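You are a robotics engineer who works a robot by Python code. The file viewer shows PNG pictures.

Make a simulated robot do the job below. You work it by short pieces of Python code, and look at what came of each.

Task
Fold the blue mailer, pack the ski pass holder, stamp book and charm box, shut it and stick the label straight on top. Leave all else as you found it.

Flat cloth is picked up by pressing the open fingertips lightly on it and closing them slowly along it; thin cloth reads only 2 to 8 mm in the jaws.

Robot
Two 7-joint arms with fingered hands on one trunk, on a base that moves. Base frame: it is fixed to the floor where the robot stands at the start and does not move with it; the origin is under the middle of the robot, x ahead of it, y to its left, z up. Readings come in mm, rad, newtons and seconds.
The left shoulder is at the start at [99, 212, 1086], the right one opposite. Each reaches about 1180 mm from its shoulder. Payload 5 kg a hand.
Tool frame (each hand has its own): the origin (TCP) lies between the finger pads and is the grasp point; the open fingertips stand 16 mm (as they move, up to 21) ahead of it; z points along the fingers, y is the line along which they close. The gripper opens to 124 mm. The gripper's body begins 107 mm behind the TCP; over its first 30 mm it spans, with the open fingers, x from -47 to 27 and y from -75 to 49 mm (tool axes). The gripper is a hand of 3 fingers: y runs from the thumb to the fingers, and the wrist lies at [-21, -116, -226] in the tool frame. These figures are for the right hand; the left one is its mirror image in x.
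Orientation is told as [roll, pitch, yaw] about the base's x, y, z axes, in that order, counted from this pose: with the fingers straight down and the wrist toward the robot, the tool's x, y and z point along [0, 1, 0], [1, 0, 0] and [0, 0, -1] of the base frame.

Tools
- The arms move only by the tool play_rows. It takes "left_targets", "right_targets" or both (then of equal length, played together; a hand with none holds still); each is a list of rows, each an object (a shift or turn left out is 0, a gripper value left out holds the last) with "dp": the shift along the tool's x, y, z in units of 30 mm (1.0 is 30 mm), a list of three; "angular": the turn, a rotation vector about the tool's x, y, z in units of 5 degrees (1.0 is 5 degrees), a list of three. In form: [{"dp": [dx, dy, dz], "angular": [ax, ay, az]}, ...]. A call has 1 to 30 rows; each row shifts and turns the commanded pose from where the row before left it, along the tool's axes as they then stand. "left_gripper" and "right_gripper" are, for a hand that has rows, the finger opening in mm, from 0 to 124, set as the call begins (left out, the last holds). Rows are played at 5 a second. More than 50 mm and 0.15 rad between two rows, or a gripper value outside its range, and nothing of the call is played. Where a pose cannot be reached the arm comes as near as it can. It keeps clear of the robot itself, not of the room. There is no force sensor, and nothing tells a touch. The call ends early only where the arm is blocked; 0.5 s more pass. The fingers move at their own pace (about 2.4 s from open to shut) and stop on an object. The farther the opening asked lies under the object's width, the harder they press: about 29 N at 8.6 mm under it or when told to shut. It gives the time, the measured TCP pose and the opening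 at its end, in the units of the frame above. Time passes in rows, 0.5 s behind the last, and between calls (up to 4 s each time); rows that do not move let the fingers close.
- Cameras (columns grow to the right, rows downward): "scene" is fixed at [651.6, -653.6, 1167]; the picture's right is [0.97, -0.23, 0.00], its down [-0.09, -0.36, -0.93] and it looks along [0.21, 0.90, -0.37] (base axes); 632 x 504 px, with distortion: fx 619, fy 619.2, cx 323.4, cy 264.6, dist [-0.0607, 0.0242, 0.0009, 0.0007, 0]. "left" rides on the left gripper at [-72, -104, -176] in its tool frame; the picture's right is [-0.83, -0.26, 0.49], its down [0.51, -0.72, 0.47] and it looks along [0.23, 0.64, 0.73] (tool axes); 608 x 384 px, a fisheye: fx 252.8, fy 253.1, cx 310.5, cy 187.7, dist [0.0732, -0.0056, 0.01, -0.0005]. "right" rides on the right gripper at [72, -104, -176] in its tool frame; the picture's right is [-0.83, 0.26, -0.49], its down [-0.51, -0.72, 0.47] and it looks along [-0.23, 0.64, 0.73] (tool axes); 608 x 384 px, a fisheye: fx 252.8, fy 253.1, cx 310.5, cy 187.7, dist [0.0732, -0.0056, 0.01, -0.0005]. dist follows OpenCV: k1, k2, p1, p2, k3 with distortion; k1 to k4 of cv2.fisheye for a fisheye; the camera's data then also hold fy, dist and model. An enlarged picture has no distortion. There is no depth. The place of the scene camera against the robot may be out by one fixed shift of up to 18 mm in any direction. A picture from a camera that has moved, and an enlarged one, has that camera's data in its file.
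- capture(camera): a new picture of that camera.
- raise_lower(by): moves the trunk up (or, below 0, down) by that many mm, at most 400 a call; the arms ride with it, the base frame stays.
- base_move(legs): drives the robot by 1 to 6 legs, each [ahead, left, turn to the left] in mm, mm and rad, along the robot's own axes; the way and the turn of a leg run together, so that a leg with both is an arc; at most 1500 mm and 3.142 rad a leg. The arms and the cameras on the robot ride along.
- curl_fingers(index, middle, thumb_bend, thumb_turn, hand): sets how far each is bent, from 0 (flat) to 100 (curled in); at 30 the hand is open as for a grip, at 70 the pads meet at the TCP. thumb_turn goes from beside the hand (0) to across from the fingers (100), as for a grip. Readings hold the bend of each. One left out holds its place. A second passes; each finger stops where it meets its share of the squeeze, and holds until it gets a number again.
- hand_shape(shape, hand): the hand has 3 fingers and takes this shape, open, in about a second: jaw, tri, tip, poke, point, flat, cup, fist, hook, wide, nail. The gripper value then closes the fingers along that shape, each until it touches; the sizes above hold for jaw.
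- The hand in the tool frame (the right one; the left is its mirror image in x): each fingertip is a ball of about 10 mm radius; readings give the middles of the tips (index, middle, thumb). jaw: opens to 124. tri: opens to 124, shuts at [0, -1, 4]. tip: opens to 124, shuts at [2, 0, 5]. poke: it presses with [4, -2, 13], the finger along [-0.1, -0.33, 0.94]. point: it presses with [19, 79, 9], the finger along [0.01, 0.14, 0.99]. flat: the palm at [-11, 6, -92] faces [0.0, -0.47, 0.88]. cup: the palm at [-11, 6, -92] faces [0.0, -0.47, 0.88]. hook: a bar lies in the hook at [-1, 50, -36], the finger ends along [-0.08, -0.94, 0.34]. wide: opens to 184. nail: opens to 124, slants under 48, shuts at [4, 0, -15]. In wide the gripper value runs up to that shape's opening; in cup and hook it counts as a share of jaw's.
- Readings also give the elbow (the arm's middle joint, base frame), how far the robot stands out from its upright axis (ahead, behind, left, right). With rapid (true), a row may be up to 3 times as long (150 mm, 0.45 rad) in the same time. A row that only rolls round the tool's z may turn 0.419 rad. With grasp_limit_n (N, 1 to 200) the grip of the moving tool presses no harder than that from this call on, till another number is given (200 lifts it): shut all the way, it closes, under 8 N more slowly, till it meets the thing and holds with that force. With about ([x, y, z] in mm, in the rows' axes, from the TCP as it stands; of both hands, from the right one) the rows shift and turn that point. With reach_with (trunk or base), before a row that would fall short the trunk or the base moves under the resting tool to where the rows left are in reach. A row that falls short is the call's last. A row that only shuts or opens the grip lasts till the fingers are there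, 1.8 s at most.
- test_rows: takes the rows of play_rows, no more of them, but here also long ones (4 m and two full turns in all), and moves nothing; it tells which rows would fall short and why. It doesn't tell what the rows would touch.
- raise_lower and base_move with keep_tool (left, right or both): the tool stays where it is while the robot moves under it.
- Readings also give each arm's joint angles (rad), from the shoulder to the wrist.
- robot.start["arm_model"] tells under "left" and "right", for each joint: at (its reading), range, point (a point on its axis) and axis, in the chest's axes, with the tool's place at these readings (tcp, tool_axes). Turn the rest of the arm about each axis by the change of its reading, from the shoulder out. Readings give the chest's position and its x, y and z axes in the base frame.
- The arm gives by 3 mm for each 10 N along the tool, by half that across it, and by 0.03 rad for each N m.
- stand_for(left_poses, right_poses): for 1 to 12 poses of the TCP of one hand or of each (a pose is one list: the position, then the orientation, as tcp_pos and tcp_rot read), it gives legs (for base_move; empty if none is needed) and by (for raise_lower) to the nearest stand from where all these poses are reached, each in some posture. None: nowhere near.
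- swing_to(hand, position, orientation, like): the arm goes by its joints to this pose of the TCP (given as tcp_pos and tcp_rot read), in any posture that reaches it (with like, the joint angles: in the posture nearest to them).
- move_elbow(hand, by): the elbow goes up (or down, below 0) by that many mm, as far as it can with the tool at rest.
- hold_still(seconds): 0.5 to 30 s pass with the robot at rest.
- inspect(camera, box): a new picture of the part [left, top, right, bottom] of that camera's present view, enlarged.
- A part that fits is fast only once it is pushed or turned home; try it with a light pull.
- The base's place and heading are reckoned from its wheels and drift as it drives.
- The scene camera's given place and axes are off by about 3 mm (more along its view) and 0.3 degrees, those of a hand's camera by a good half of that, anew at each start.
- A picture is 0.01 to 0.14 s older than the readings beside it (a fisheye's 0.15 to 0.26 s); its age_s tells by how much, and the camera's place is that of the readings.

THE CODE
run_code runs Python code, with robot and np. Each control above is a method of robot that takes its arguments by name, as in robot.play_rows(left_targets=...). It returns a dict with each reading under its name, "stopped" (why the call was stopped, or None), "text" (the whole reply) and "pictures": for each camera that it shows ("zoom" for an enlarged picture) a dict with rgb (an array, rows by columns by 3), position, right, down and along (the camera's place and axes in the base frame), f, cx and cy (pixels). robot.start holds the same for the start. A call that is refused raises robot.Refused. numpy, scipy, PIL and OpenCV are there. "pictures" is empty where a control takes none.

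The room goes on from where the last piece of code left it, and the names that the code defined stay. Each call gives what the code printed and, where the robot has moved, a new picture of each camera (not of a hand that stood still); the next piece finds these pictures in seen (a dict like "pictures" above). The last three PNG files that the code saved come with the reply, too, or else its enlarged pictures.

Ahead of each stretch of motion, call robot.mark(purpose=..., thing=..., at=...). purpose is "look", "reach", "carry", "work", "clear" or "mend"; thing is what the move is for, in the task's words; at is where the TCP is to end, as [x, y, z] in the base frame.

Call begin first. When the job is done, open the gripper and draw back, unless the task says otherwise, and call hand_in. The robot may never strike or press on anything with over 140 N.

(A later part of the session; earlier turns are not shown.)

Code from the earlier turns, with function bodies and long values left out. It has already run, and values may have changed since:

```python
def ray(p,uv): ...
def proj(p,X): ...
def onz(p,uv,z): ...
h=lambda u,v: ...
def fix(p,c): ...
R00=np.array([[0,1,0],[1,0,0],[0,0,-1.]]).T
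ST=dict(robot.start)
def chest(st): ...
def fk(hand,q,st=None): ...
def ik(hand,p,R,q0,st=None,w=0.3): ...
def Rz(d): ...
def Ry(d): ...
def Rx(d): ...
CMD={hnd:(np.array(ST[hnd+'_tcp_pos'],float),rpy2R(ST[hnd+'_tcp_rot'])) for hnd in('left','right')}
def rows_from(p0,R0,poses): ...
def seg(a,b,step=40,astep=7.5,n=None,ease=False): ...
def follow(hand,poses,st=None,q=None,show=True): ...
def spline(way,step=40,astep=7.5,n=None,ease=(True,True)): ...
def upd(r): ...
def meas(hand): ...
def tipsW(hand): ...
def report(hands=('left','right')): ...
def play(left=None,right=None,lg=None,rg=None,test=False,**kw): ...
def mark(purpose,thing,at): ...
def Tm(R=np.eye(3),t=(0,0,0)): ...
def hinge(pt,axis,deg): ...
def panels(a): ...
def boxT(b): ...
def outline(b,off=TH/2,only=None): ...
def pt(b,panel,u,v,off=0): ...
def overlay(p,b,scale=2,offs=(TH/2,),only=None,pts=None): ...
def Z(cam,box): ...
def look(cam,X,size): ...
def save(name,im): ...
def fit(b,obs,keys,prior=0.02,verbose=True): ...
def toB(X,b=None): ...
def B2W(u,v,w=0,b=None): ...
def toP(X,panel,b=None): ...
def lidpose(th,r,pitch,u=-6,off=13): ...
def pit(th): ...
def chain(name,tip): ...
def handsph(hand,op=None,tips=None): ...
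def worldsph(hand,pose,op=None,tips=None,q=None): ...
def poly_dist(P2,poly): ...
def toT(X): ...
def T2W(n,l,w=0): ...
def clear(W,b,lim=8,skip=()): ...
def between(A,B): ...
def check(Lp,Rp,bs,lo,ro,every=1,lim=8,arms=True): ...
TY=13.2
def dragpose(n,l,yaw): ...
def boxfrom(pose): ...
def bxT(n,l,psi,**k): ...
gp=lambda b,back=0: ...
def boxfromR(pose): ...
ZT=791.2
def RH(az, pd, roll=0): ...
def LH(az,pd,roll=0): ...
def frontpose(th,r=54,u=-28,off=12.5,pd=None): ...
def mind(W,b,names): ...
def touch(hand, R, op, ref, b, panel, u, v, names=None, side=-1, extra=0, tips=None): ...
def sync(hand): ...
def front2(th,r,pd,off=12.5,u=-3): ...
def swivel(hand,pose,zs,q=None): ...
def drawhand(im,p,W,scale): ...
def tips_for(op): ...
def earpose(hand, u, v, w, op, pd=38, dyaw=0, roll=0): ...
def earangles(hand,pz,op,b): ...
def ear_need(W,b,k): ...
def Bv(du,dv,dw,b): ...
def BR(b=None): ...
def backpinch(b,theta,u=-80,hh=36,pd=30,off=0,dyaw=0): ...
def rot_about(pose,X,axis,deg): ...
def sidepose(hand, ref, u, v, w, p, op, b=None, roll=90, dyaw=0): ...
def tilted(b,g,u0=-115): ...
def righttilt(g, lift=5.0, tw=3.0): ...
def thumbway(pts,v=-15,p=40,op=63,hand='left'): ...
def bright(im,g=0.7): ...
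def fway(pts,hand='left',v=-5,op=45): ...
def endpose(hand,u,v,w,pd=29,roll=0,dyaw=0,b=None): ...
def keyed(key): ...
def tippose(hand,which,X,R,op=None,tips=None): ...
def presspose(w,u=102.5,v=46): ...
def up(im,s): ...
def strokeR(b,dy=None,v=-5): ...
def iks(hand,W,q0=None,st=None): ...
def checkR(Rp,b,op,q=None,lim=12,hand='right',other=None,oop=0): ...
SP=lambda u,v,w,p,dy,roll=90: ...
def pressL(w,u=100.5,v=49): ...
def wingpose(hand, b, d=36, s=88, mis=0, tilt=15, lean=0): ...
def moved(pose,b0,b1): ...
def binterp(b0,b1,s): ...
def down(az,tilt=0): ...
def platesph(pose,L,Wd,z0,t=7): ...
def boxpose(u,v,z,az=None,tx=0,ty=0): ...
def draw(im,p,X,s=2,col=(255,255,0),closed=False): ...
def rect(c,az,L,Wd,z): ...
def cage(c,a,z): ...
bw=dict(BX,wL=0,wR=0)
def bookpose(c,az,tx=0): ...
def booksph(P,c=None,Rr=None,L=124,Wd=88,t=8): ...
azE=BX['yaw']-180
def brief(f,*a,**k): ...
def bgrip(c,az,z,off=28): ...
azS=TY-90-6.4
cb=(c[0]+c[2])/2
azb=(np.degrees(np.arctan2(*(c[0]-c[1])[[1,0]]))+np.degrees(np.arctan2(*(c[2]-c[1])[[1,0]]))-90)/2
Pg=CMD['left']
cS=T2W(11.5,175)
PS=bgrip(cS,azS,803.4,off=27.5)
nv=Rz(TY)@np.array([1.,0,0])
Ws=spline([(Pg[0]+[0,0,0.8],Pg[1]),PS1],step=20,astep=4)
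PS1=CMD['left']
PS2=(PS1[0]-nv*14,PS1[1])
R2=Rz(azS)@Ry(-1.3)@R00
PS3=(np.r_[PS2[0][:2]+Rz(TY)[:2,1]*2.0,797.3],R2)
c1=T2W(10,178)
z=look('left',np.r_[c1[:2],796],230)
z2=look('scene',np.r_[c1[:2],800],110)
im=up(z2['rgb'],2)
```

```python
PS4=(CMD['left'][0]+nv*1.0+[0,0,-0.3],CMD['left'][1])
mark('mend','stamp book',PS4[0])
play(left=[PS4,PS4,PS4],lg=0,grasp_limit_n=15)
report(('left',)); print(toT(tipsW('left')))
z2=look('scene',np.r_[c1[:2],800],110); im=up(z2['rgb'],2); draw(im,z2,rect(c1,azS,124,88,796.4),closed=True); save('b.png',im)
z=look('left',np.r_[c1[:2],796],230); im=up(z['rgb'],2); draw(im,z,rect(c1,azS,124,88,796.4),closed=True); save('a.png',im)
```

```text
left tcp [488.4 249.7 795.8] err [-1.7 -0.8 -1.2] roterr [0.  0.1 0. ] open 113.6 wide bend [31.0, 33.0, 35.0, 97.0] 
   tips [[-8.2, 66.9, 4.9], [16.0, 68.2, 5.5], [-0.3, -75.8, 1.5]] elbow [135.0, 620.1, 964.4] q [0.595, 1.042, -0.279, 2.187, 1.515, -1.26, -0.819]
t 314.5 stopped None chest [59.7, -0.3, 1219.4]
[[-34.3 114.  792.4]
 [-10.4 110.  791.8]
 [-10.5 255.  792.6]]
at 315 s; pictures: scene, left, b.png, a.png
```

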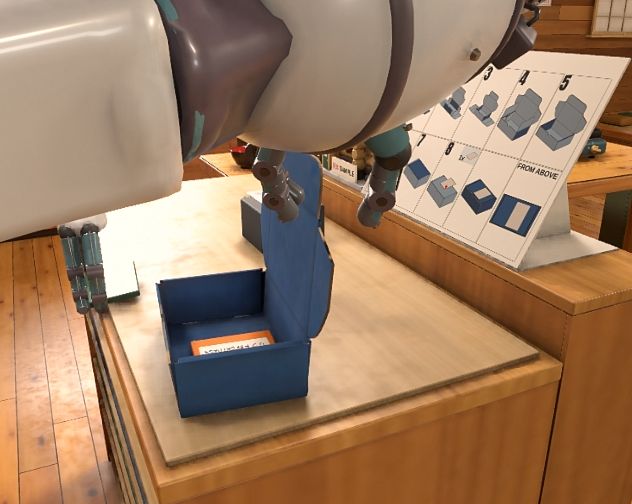

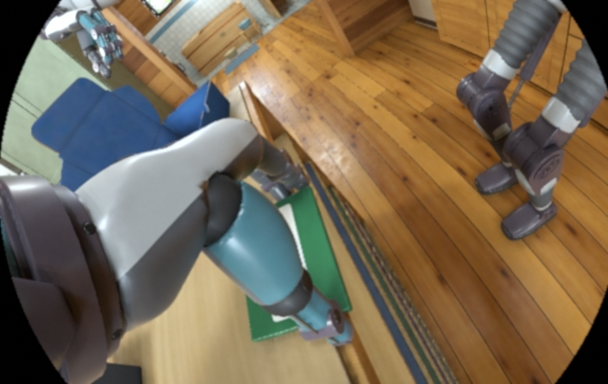

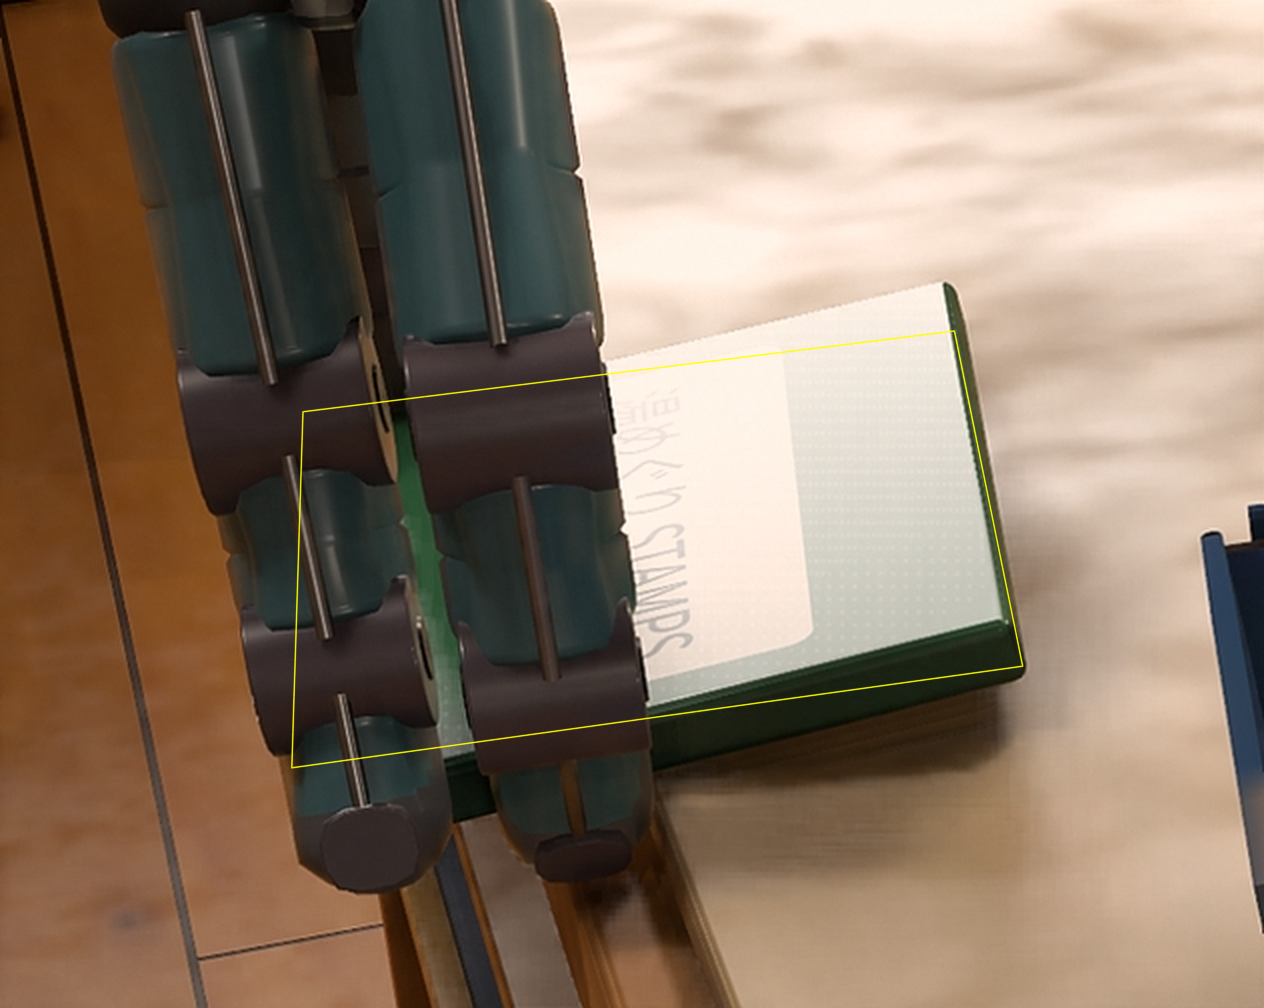

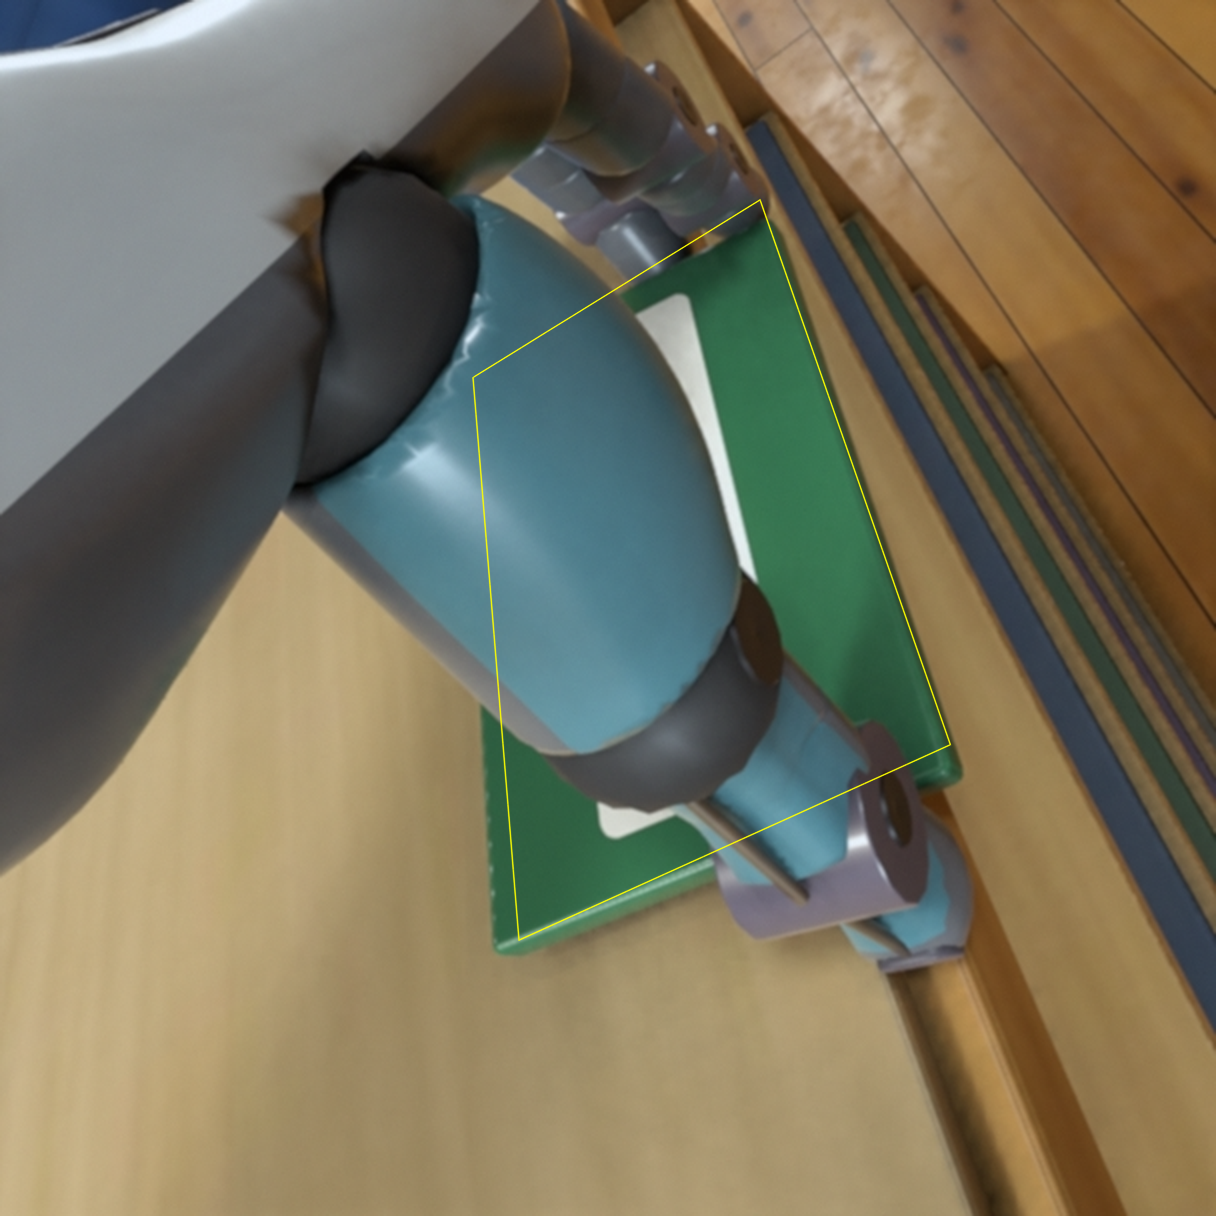

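```python
P0=CMD['left']
W=[(P0[0]+nv*a+[0,0,b],P0[1]) for a,b in((0,5),(3,13),(16,22),(38,28),(52,30),(52,30))]
mark('carry','stamp book',W[-1][0])
play(left=W)
report(('left',))
c1=T2W(62,179,796.4+31-ZT)
z2=look('scene',c1,110); im=up(z2['rgb'],2); draw(im,z2,rect(c1,azS,124,88,c1[2]),closed=True); save('b.png',im)
z=look('left',c1,230); im=up(z['rgb'],2); draw(im,z,rect(c1,azS,124,88,c1[2]),closed=True); save('a.png',im)
```

```text
left tcp [542.1 260.1 825.4] err [ 1.4 -2.2 -1.6] roterr [-0.   0.1  0. ] open 114.7 wide bend [32.0, 33.0, 34.0, 97.0] 
   tips [[-8.2, 66.9, 4.9], [16.4, 67.2, 5.6], [-0.4, -74.1, 1.4]] elbow [176.2, 604.6, 957.9] q [0.763, 0.997, -0.318, 2.086, 1.559, -1.358, -0.827]
t 316.1 stopped None chest [59.7, -0.2, 1219.4]
at 316 s; pictures: scene, left, b.png, a.png
```

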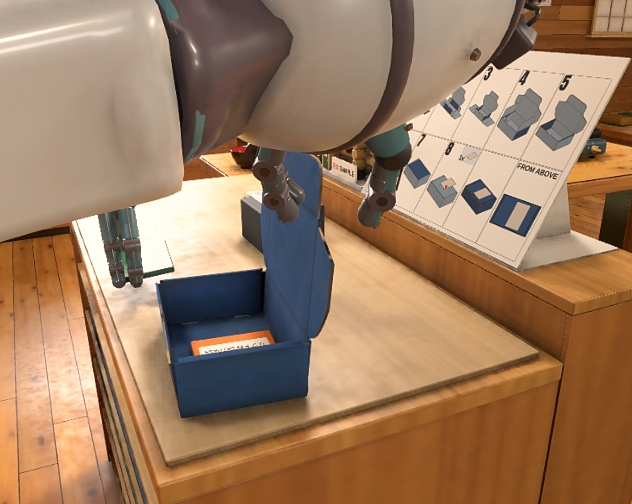

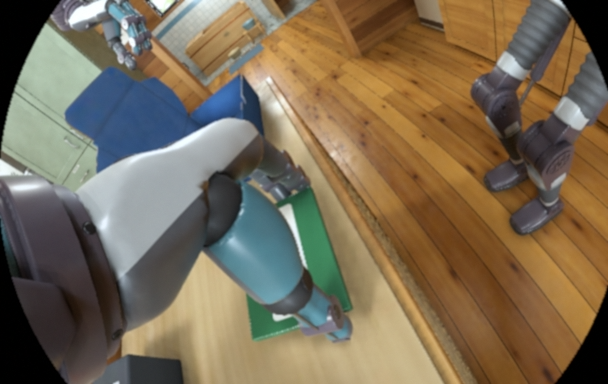

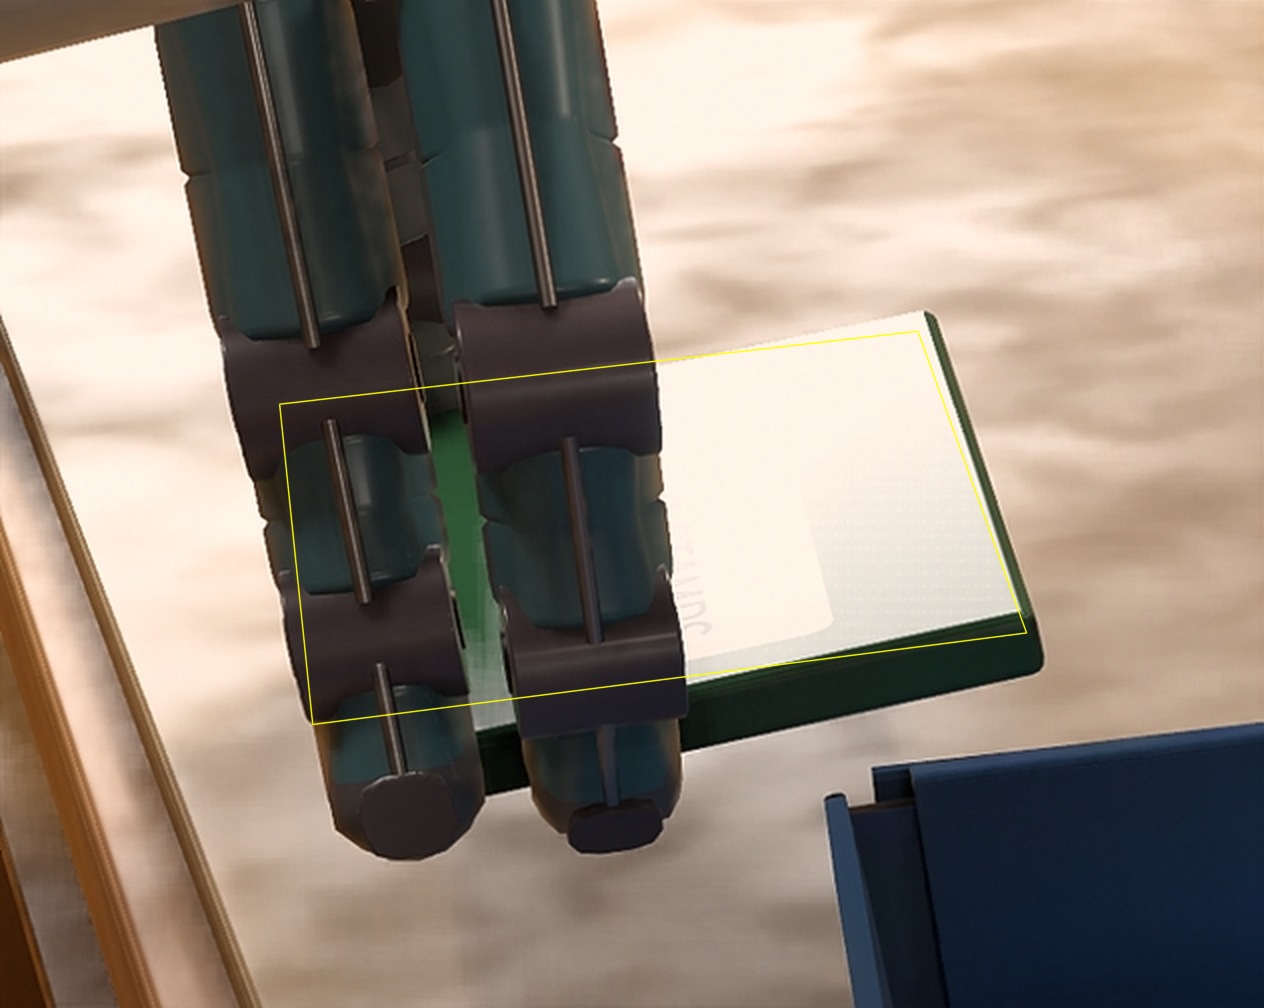

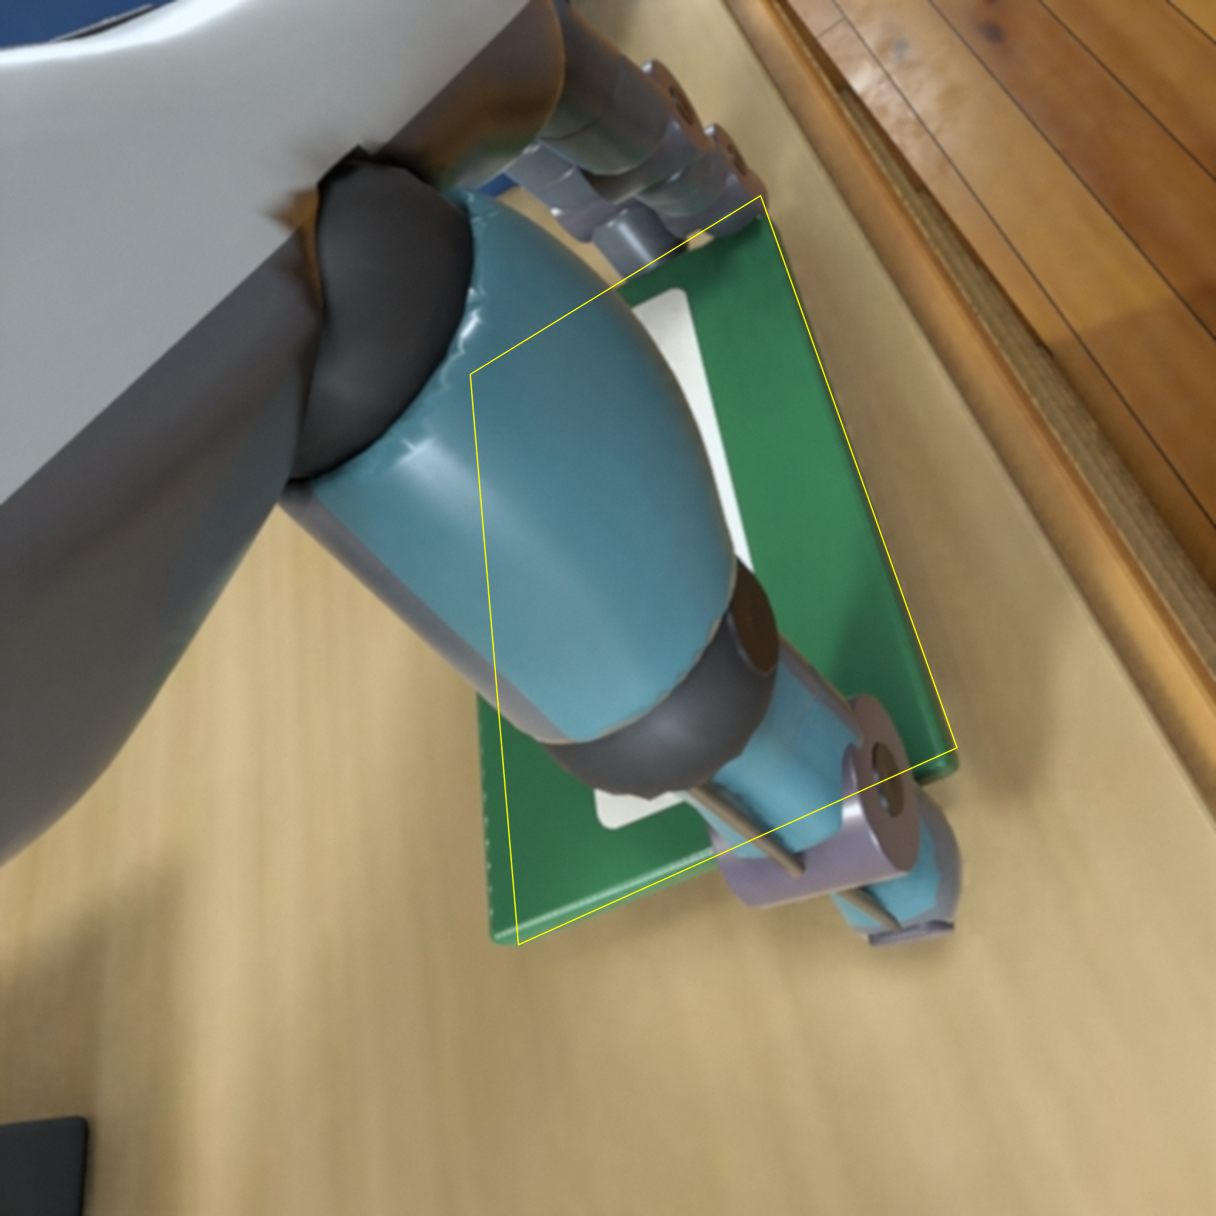

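```python
from scipy.optimize import least_squares
obs=[(z2,(-1,1),(931,310)),(z2,(1,1),(1033,613)),(z,(1,-1),(766,208)),(z,(-1,-1),(958,768)),(z,(-1,1),(492,941))]
def bres(x):
    Rw=Rz(x[3])@Ry(x[4])@Rx(x[5]); r=[]
    for p_,(a,b),uv in obs:
        X=x[:3]+Rw@np.array([a*62,b*44,0]); d=ray(p_,h(*uv))[0]; r+=list(np.cross(d,X-p_['position']))
    return r
s=least_squares(bres,np.r_[c1,azS,0,5]); print(s.x,np.abs(s.fun).max())
p,R=meas('left'); bk_c=R.T@(s.x[:3]-p); bk_R=R.T@Rz(s.x[3])@Ry(s.x[4])@Rx(s.x[5]); print(bk_c)
Pe=bookpose(B2W(4,-9,19),azE,2)
way=[CMD['left'],bookpose([612,225,868],azE,4),bookpose(B2W(110,2,96),azE,3),bookpose(B2W(16,-7,90),azE,2),bookpose(B2W(5,-9,60),azE,2)]
Wc=spline(way,step=30,astep=5,ease=(True,False))+[bookpose(B2W(4,-9,w),azE,2) for w in (41,27,19,19)]
print(len(Wc))
brief(checkR,Wc,bw,122,hand='left',oop=50,lim=14)
print([(i,clear(booksph(P),bw,14)) for i,P in enumerate(Wc) if clear(booksph(P),bw,14)])
checkR(Wc[-1:],bw,136,hand='left',oop=50,lim=14)
play(left=Wc,test=True)
```

```text
[568.8 267.6 826.6 -84.1   0.    5.2] 0.9411986660708607
[27.4 -4.2 -1.3]
16
4 [613. 174. 880.] {'feL:middle': 12, 'oL:index': 13, 'oL:middle': 12, 'sL:index': 12, 'sL:middle': 10, 'iL:index': 12, 'iL:middle': 10} (233, 'middle', 'middle') [ 1.1  0.7 -0.4  2.   1.5 -1.6 -0.7] 
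12 [659.   3. 833.] {'sR:middle': 11, 'iR:middle': 11} (108, 'palm', 'middle') [ 1.2  0.4 -0.6  1.8  1.2 -1.5 -0.6] 
13 [659.   3. 819.] {'base:middle': 13, 'base:thumb': 12, 'sR:middle': 11, 'iR:middle': 10} (116, 'palm', 'middle') [ 1.1  0.4 -0.6  1.8  1.2 -1.5 -0.6] 
14 [659.   3. 811.] {'base:index': 7, 'base:middle': 5, 'base:thumb': 4, 'sR:middle': 11, 'iR:middle': 10, 'mat:index': 10, 'mat:middle': 8, 'mat:thumb': 7} (121, 'palm', 'middle') [ 1.1  0.4 -0.6  1.8  1.2 -1.5 -0.6] 
15 [659.   3. 811.] {'base:index': 7, 'base:middle': 5, 'base:thumb': 4, 'sR:middle': 11, 'iR:middle': 10, 'mat:index': 10, 'mat:middle': 8, 'mat:thumb': 7} (121, 'palm', 'middle') [ 1.1  0.4 -0.6  1.8  1.2 -1.5 -0.6] 
[(14, {'base:palm': 10, 'back:palm': 13, 'mat:palm': 12}), (15, {'base:palm': 10, 'back:palm': 13, 'mat:palm': 12})]
0 [659.   3. 811.] {'base:index': 10, 'base:middle': 8, 'base:thumb': 7, 'feL:thumb': 12, 'iL:thumb': 11, 'feR:middle': 9, 'beR:middle': 9, 'oR:middle': 10, 'sR:middle': 6, 'iR:index': 12, 'iR:middle': 4, 'mat:index': 13, 'mat:middle': 11, 'mat:thumb': 10} (121, 'palm', 'middle') [ 1.1  0.4 -0.6  1.8  1.2 -1.6 -0.6] 
every row is in reach
left fingertips at the last pose, as now bent (base frame): [[658.0, -65.0, 807.0], [682.0, -63.0, 805.0], [653.0, 76.0, 807.0]]
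at 316 s; pictures: scene
```

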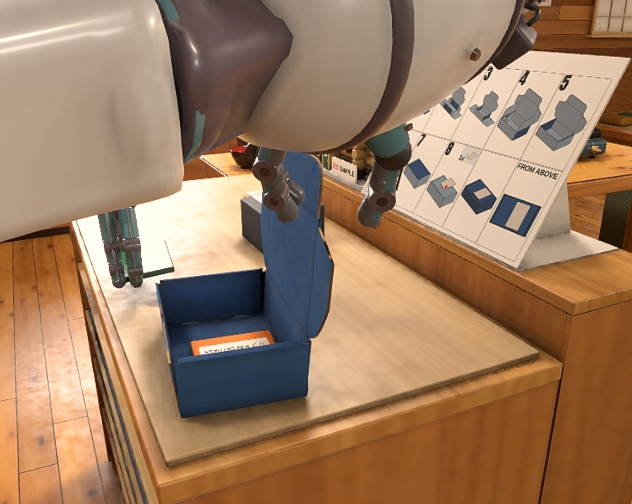

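```python
Pe=bookpose(B2W(6,-9,18),azE,2)
way=[CMD['left'],bookpose([610,232,876],azE,4),bookpose(B2W(110,2,100),azE,3),bookpose(B2W(18,-7,92),azE,2),bookpose(B2W(7,-9,60),azE,2)]
Wc=spline(way,step=30,astep=5,ease=(True,False))+[bookpose(B2W(6,-9,w),azE,2) for w in (41,26,18,18)]
mark('carry','stamp book',Pe[0])
play(left=Wc)
report(('left',))
z=look('right',B2W(0,0,0),120); save('a.png',up(z['rgb'],2))
z=look('scene',B2W(0,0,40),220); save('b.png',up(z['rgb'],2))
```

```text
left tcp [660.3   3.8 808.4] err [ 1.1 -1.  -1.1] roterr [-0.3 -0.1  0. ] open 114.9 wide bend [32.0, 33.0, 34.0, 97.0] 
   tips [[-8.2, 66.9, 4.9], [16.4, 67.2, 5.6], [0.5, -74.3, 0.9]] elbow [373.9, 408.1, 886.5] q [1.19, 0.478, -0.719, 1.777, 1.271, -1.436, -0.6]
t 319.5 stopped None chest [59.4, -0.1, 1219.5]
at 320 s; pictures: scene, left, a.png, b.png
```

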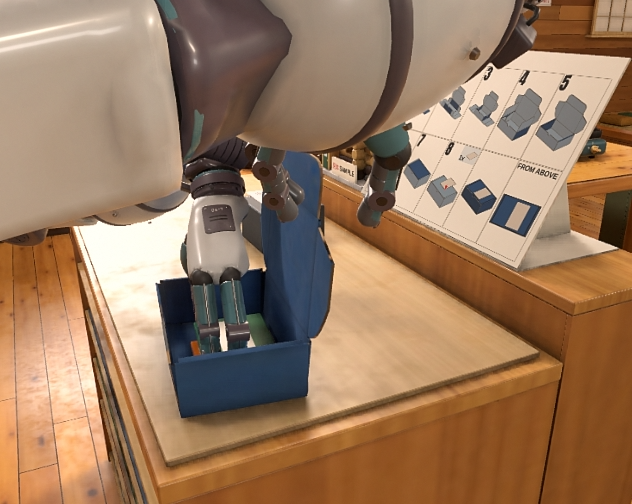

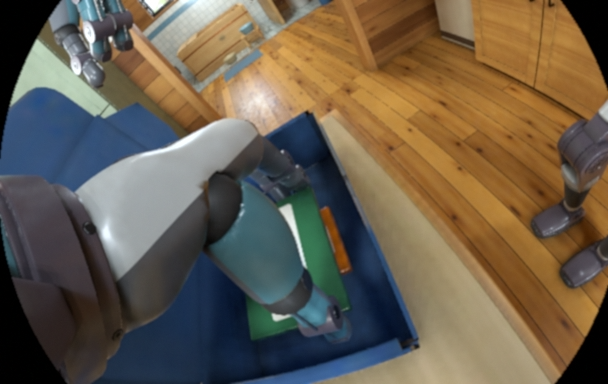

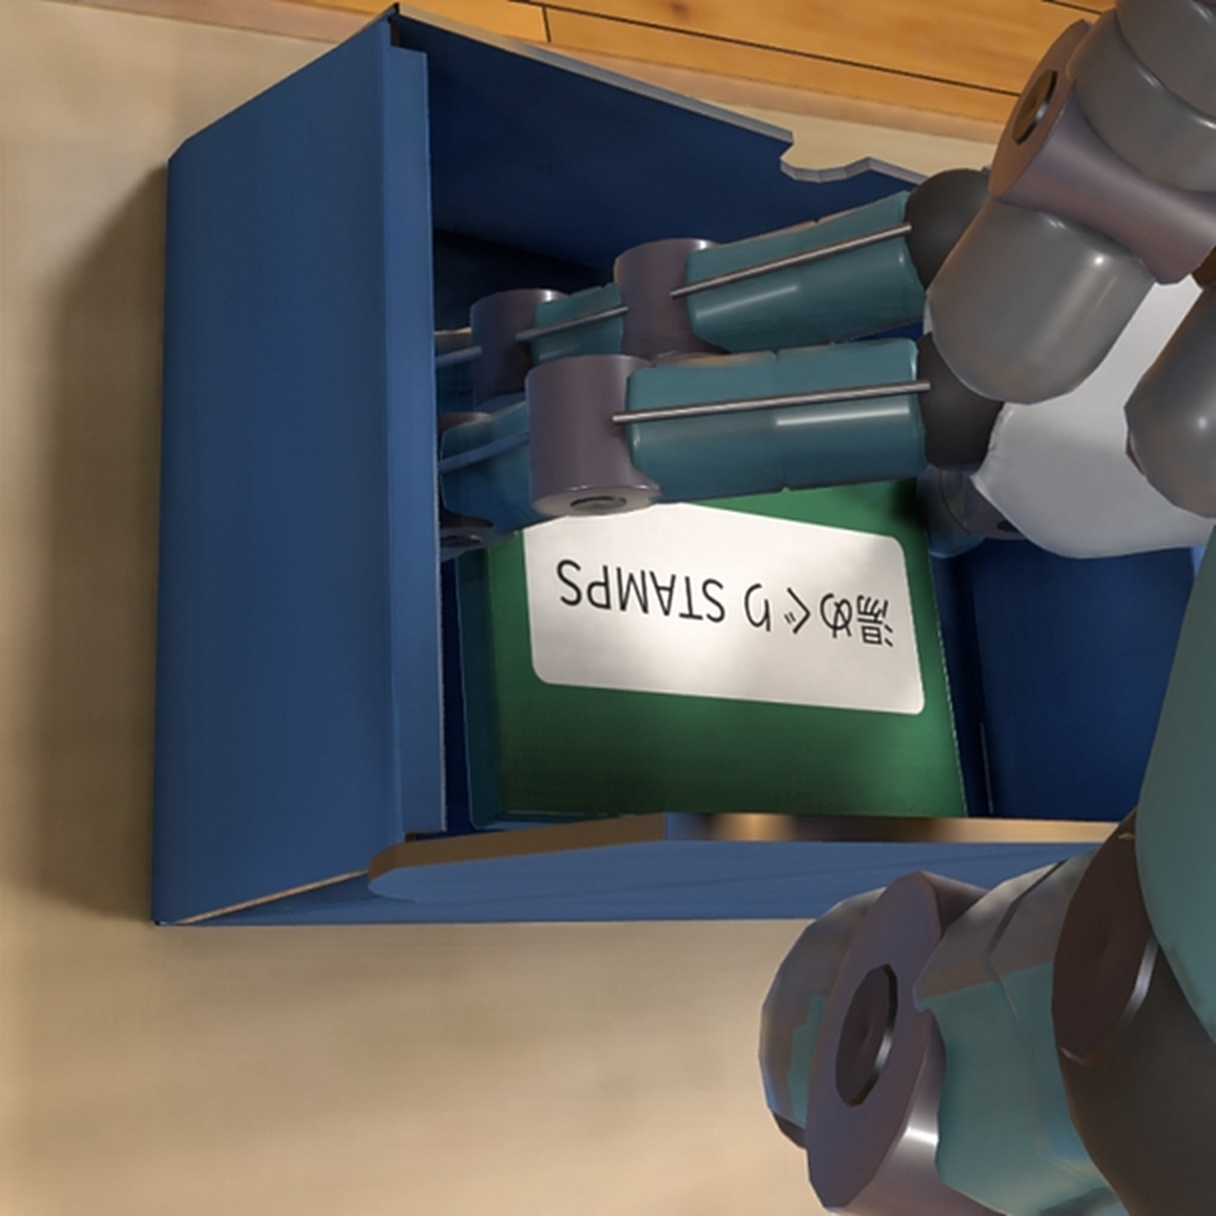

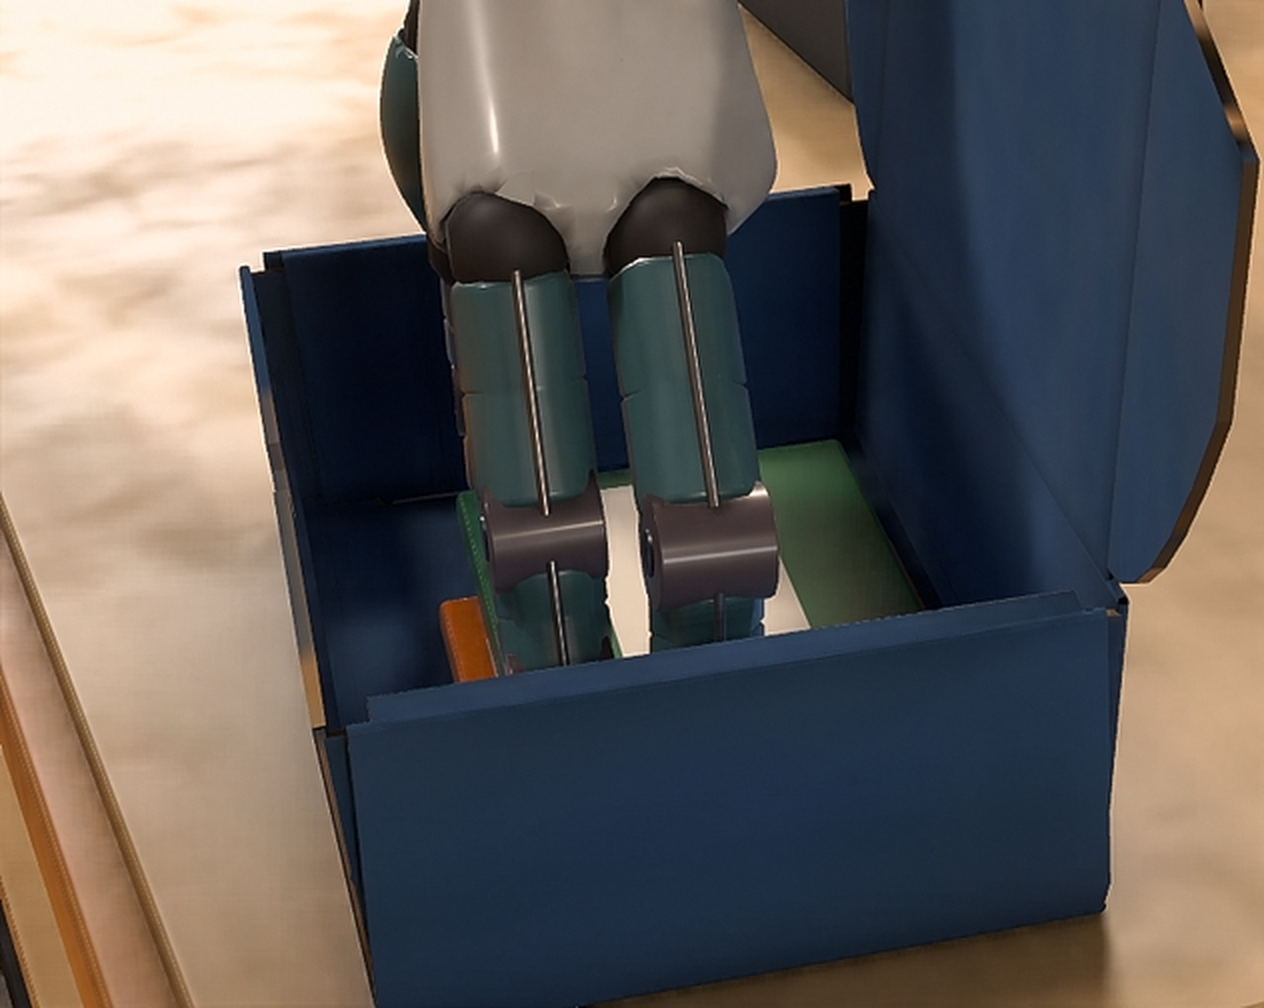

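```python
P0=CMD['left']
Pup=(P0[0]+[-2,0,90],P0[1])
W1=[P0,P0]+spline([P0,Pup],step=30,ease=(True,False))
Pc=(np.array([545,790,885.]),down(-32))
W2=spline([Pup,(np.array([635,200,925.]),down(-75)),(np.array([575,580,915.]),down(-45)),Pc],step=46,astep=7.5,ease=(False,True))
q=brief(checkR,W1,bw,133,hand='left',oop=50,lim=6)
q=brief(checkR,W2,bw,110,q=q,hand='left',oop=50); print(q,len(W2))
play(left=(W1+W2)[:30],test=True)
mark('clear','stamp book',Pup[0])
play(left=W1,lg=133,grasp_limit_n=200)
print(ST['left_opening'])
z=look('right',B2W(0,0,0),120); save('c.png',up(z['rgb'],2))
```

```text
0 [659.   5. 810.] {'base:thumb': 6} (124, 'palm', 'middle') [ 1.2  0.5 -0.7  1.8  1.3 -1.4 -0.6] 
1 [659.   5. 810.] {'base:thumb': 6} (124, 'palm', 'middle') [ 1.2  0.5 -0.7  1.8  1.3 -1.4 -0.6] 
[ 0.7  1.8 -0.7  1.3  2.6 -0.9 -1.3] 19
every row is in reach
left fingertips at the last pose, as now bent (base frame): [[598.0, 747.0, 878.0], [611.0, 767.0, 878.0], [483.0, 829.0, 882.0]]
134.8
at 322 s; pictures: scene, left, c.png
```

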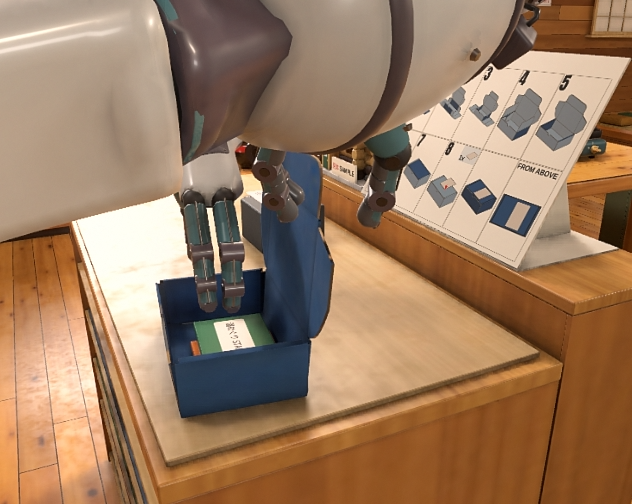

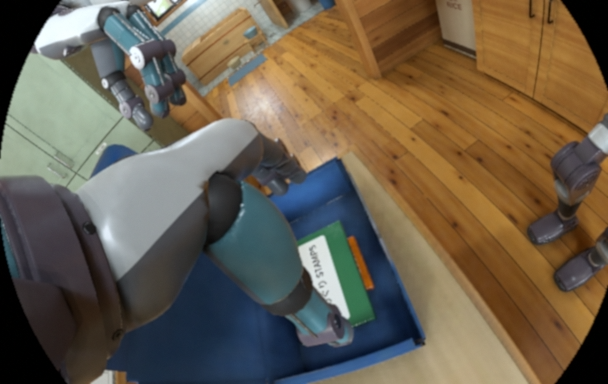

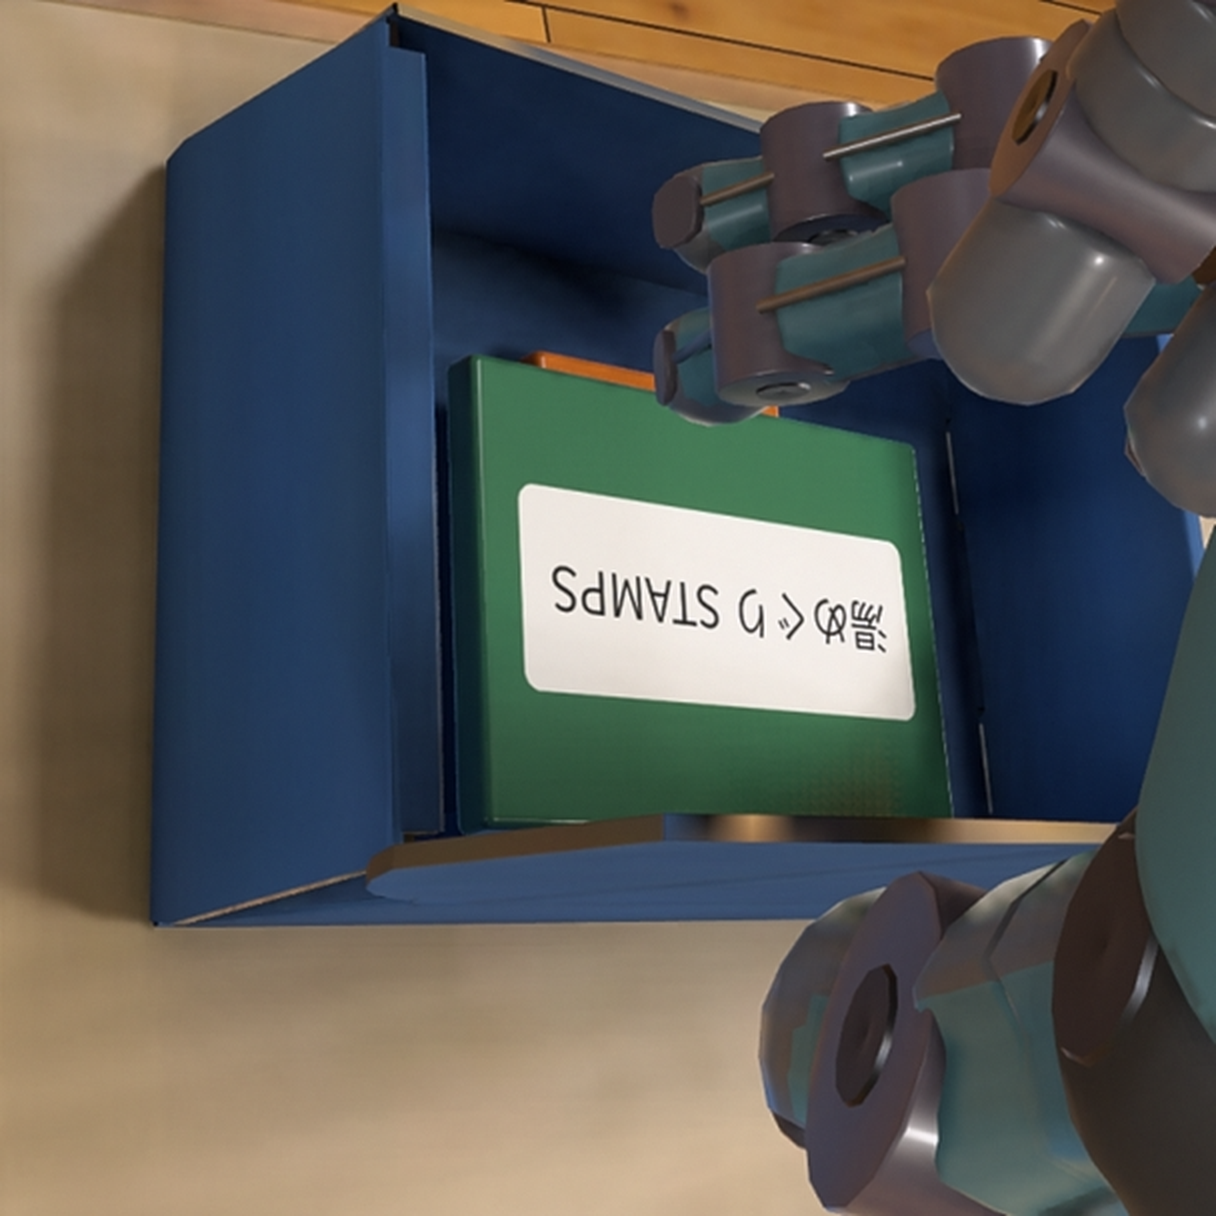

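```python
mark('reach','charm box',Pc[0])
play(left=W2+[Pc,Pc],lg=100)
report(('left',))
z=look('left',np.array([550,795,800.]),200); save('a.png',up(z['rgb'],2))
```

```text
left tcp [544.7 789.4 882.5] err [-0.3 -0.6 -2.5] roterr [-0.5 -0.2 -0. ] open 100.8 wide bend [38.0, 38.0, 37.0, 98.0] 
   tips [[-8.0, 59.1, 4.8], [16.6, 59.3, 5.0], [-0.1, -60.5, 4.1]] elbow [78.9, 655.8, 1035.3] q [0.332, 1.159, 0.539, 1.332, 1.63, -1.414, -0.983]
t 326.8 stopped None chest [59.8, -0.2, 1219.5]
at 327 s; pictures: scene, left, a.png
```

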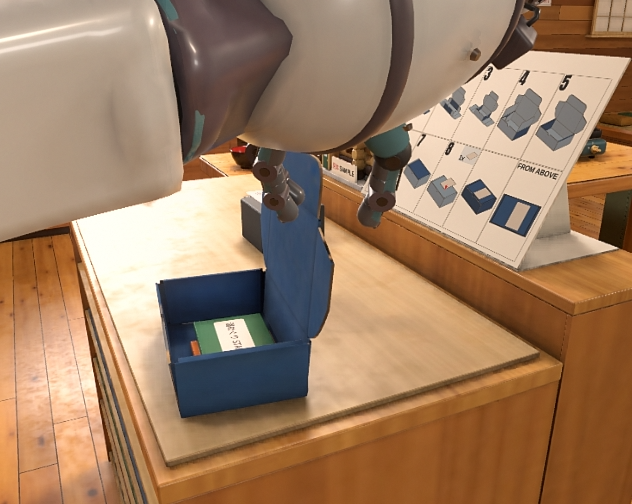

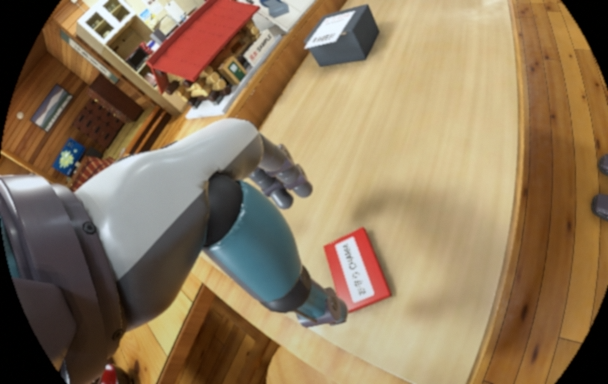

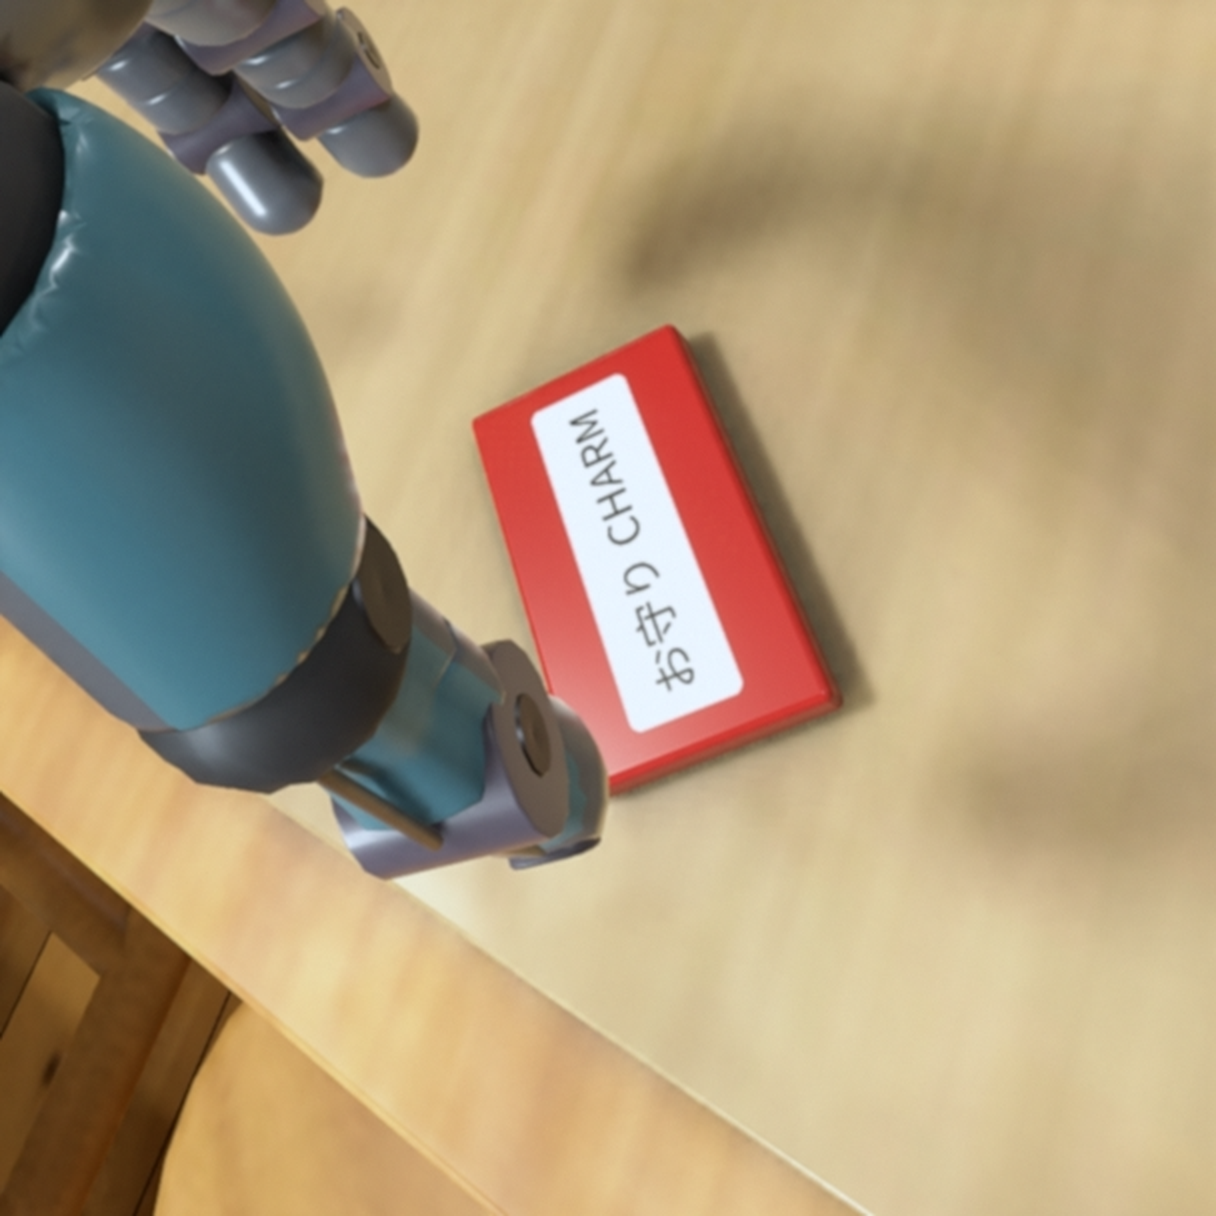

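```python
zc=z
for zt in (799,803.4,808):
    c=[onz(zc,h(*X),zt)[0] for X in [(671,323),(472,424),(836,698)]]
    print(zt,np.round(c,1).tolist(),((c[1]+c[2])/2).round(1),np.linalg.norm(c[0]-c[1]).round(1),np.linalg.norm(c[0]-c[2]).round(1),np.degrees(np.arctan2(*(c[0]-c[2])[[1,0]])).round(1),np.degrees(np.arctan2(*(c[1]-c[0])[[1,0]])).round(1))
c=[onz(zc,h(*X),803.4)[0] for X in [(671,323),(472,424),(836,698)]]
cc=(c[1]+c[2])/2; azc=np.degrees(np.arctan2(*(c[0]-c[2])[[1,0]])); Lc=np.linalg.norm(c[0]-c[2]); Wdc=np.linalg.norm(c[0]-c[1])
p0=fix(robot.start['pictures']['scene'],'scene'); uv=proj(p0,cc)[0]; print(uv)
im=up(p0['rgb'],12); raw=im.copy()
draw(im,p0,rect(cc,azc,Lc,Wdc,803.4),s=12,closed=True); draw(im,p0,rect(cc,azc,Lc,Wdc,788.4),s=12,col=(0,255,0),closed=True)
u,v=(uv*12).astype(int); save('a.png',np.vstack([raw[v-200:v+250,u-500:u+500],im[v-200:v+250,u-500:u+500]]))
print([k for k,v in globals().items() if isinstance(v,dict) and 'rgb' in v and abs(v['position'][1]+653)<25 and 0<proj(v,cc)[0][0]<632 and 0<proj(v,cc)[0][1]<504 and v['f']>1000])
```

```text
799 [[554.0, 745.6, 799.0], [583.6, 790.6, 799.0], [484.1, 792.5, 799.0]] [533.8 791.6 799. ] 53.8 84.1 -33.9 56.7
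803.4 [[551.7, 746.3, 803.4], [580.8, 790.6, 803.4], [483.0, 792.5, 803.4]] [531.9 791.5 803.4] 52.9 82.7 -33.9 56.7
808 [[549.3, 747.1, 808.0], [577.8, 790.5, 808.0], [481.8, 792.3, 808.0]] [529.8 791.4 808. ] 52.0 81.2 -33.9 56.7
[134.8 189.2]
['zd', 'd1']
at 327 s; pictures: a.png
```

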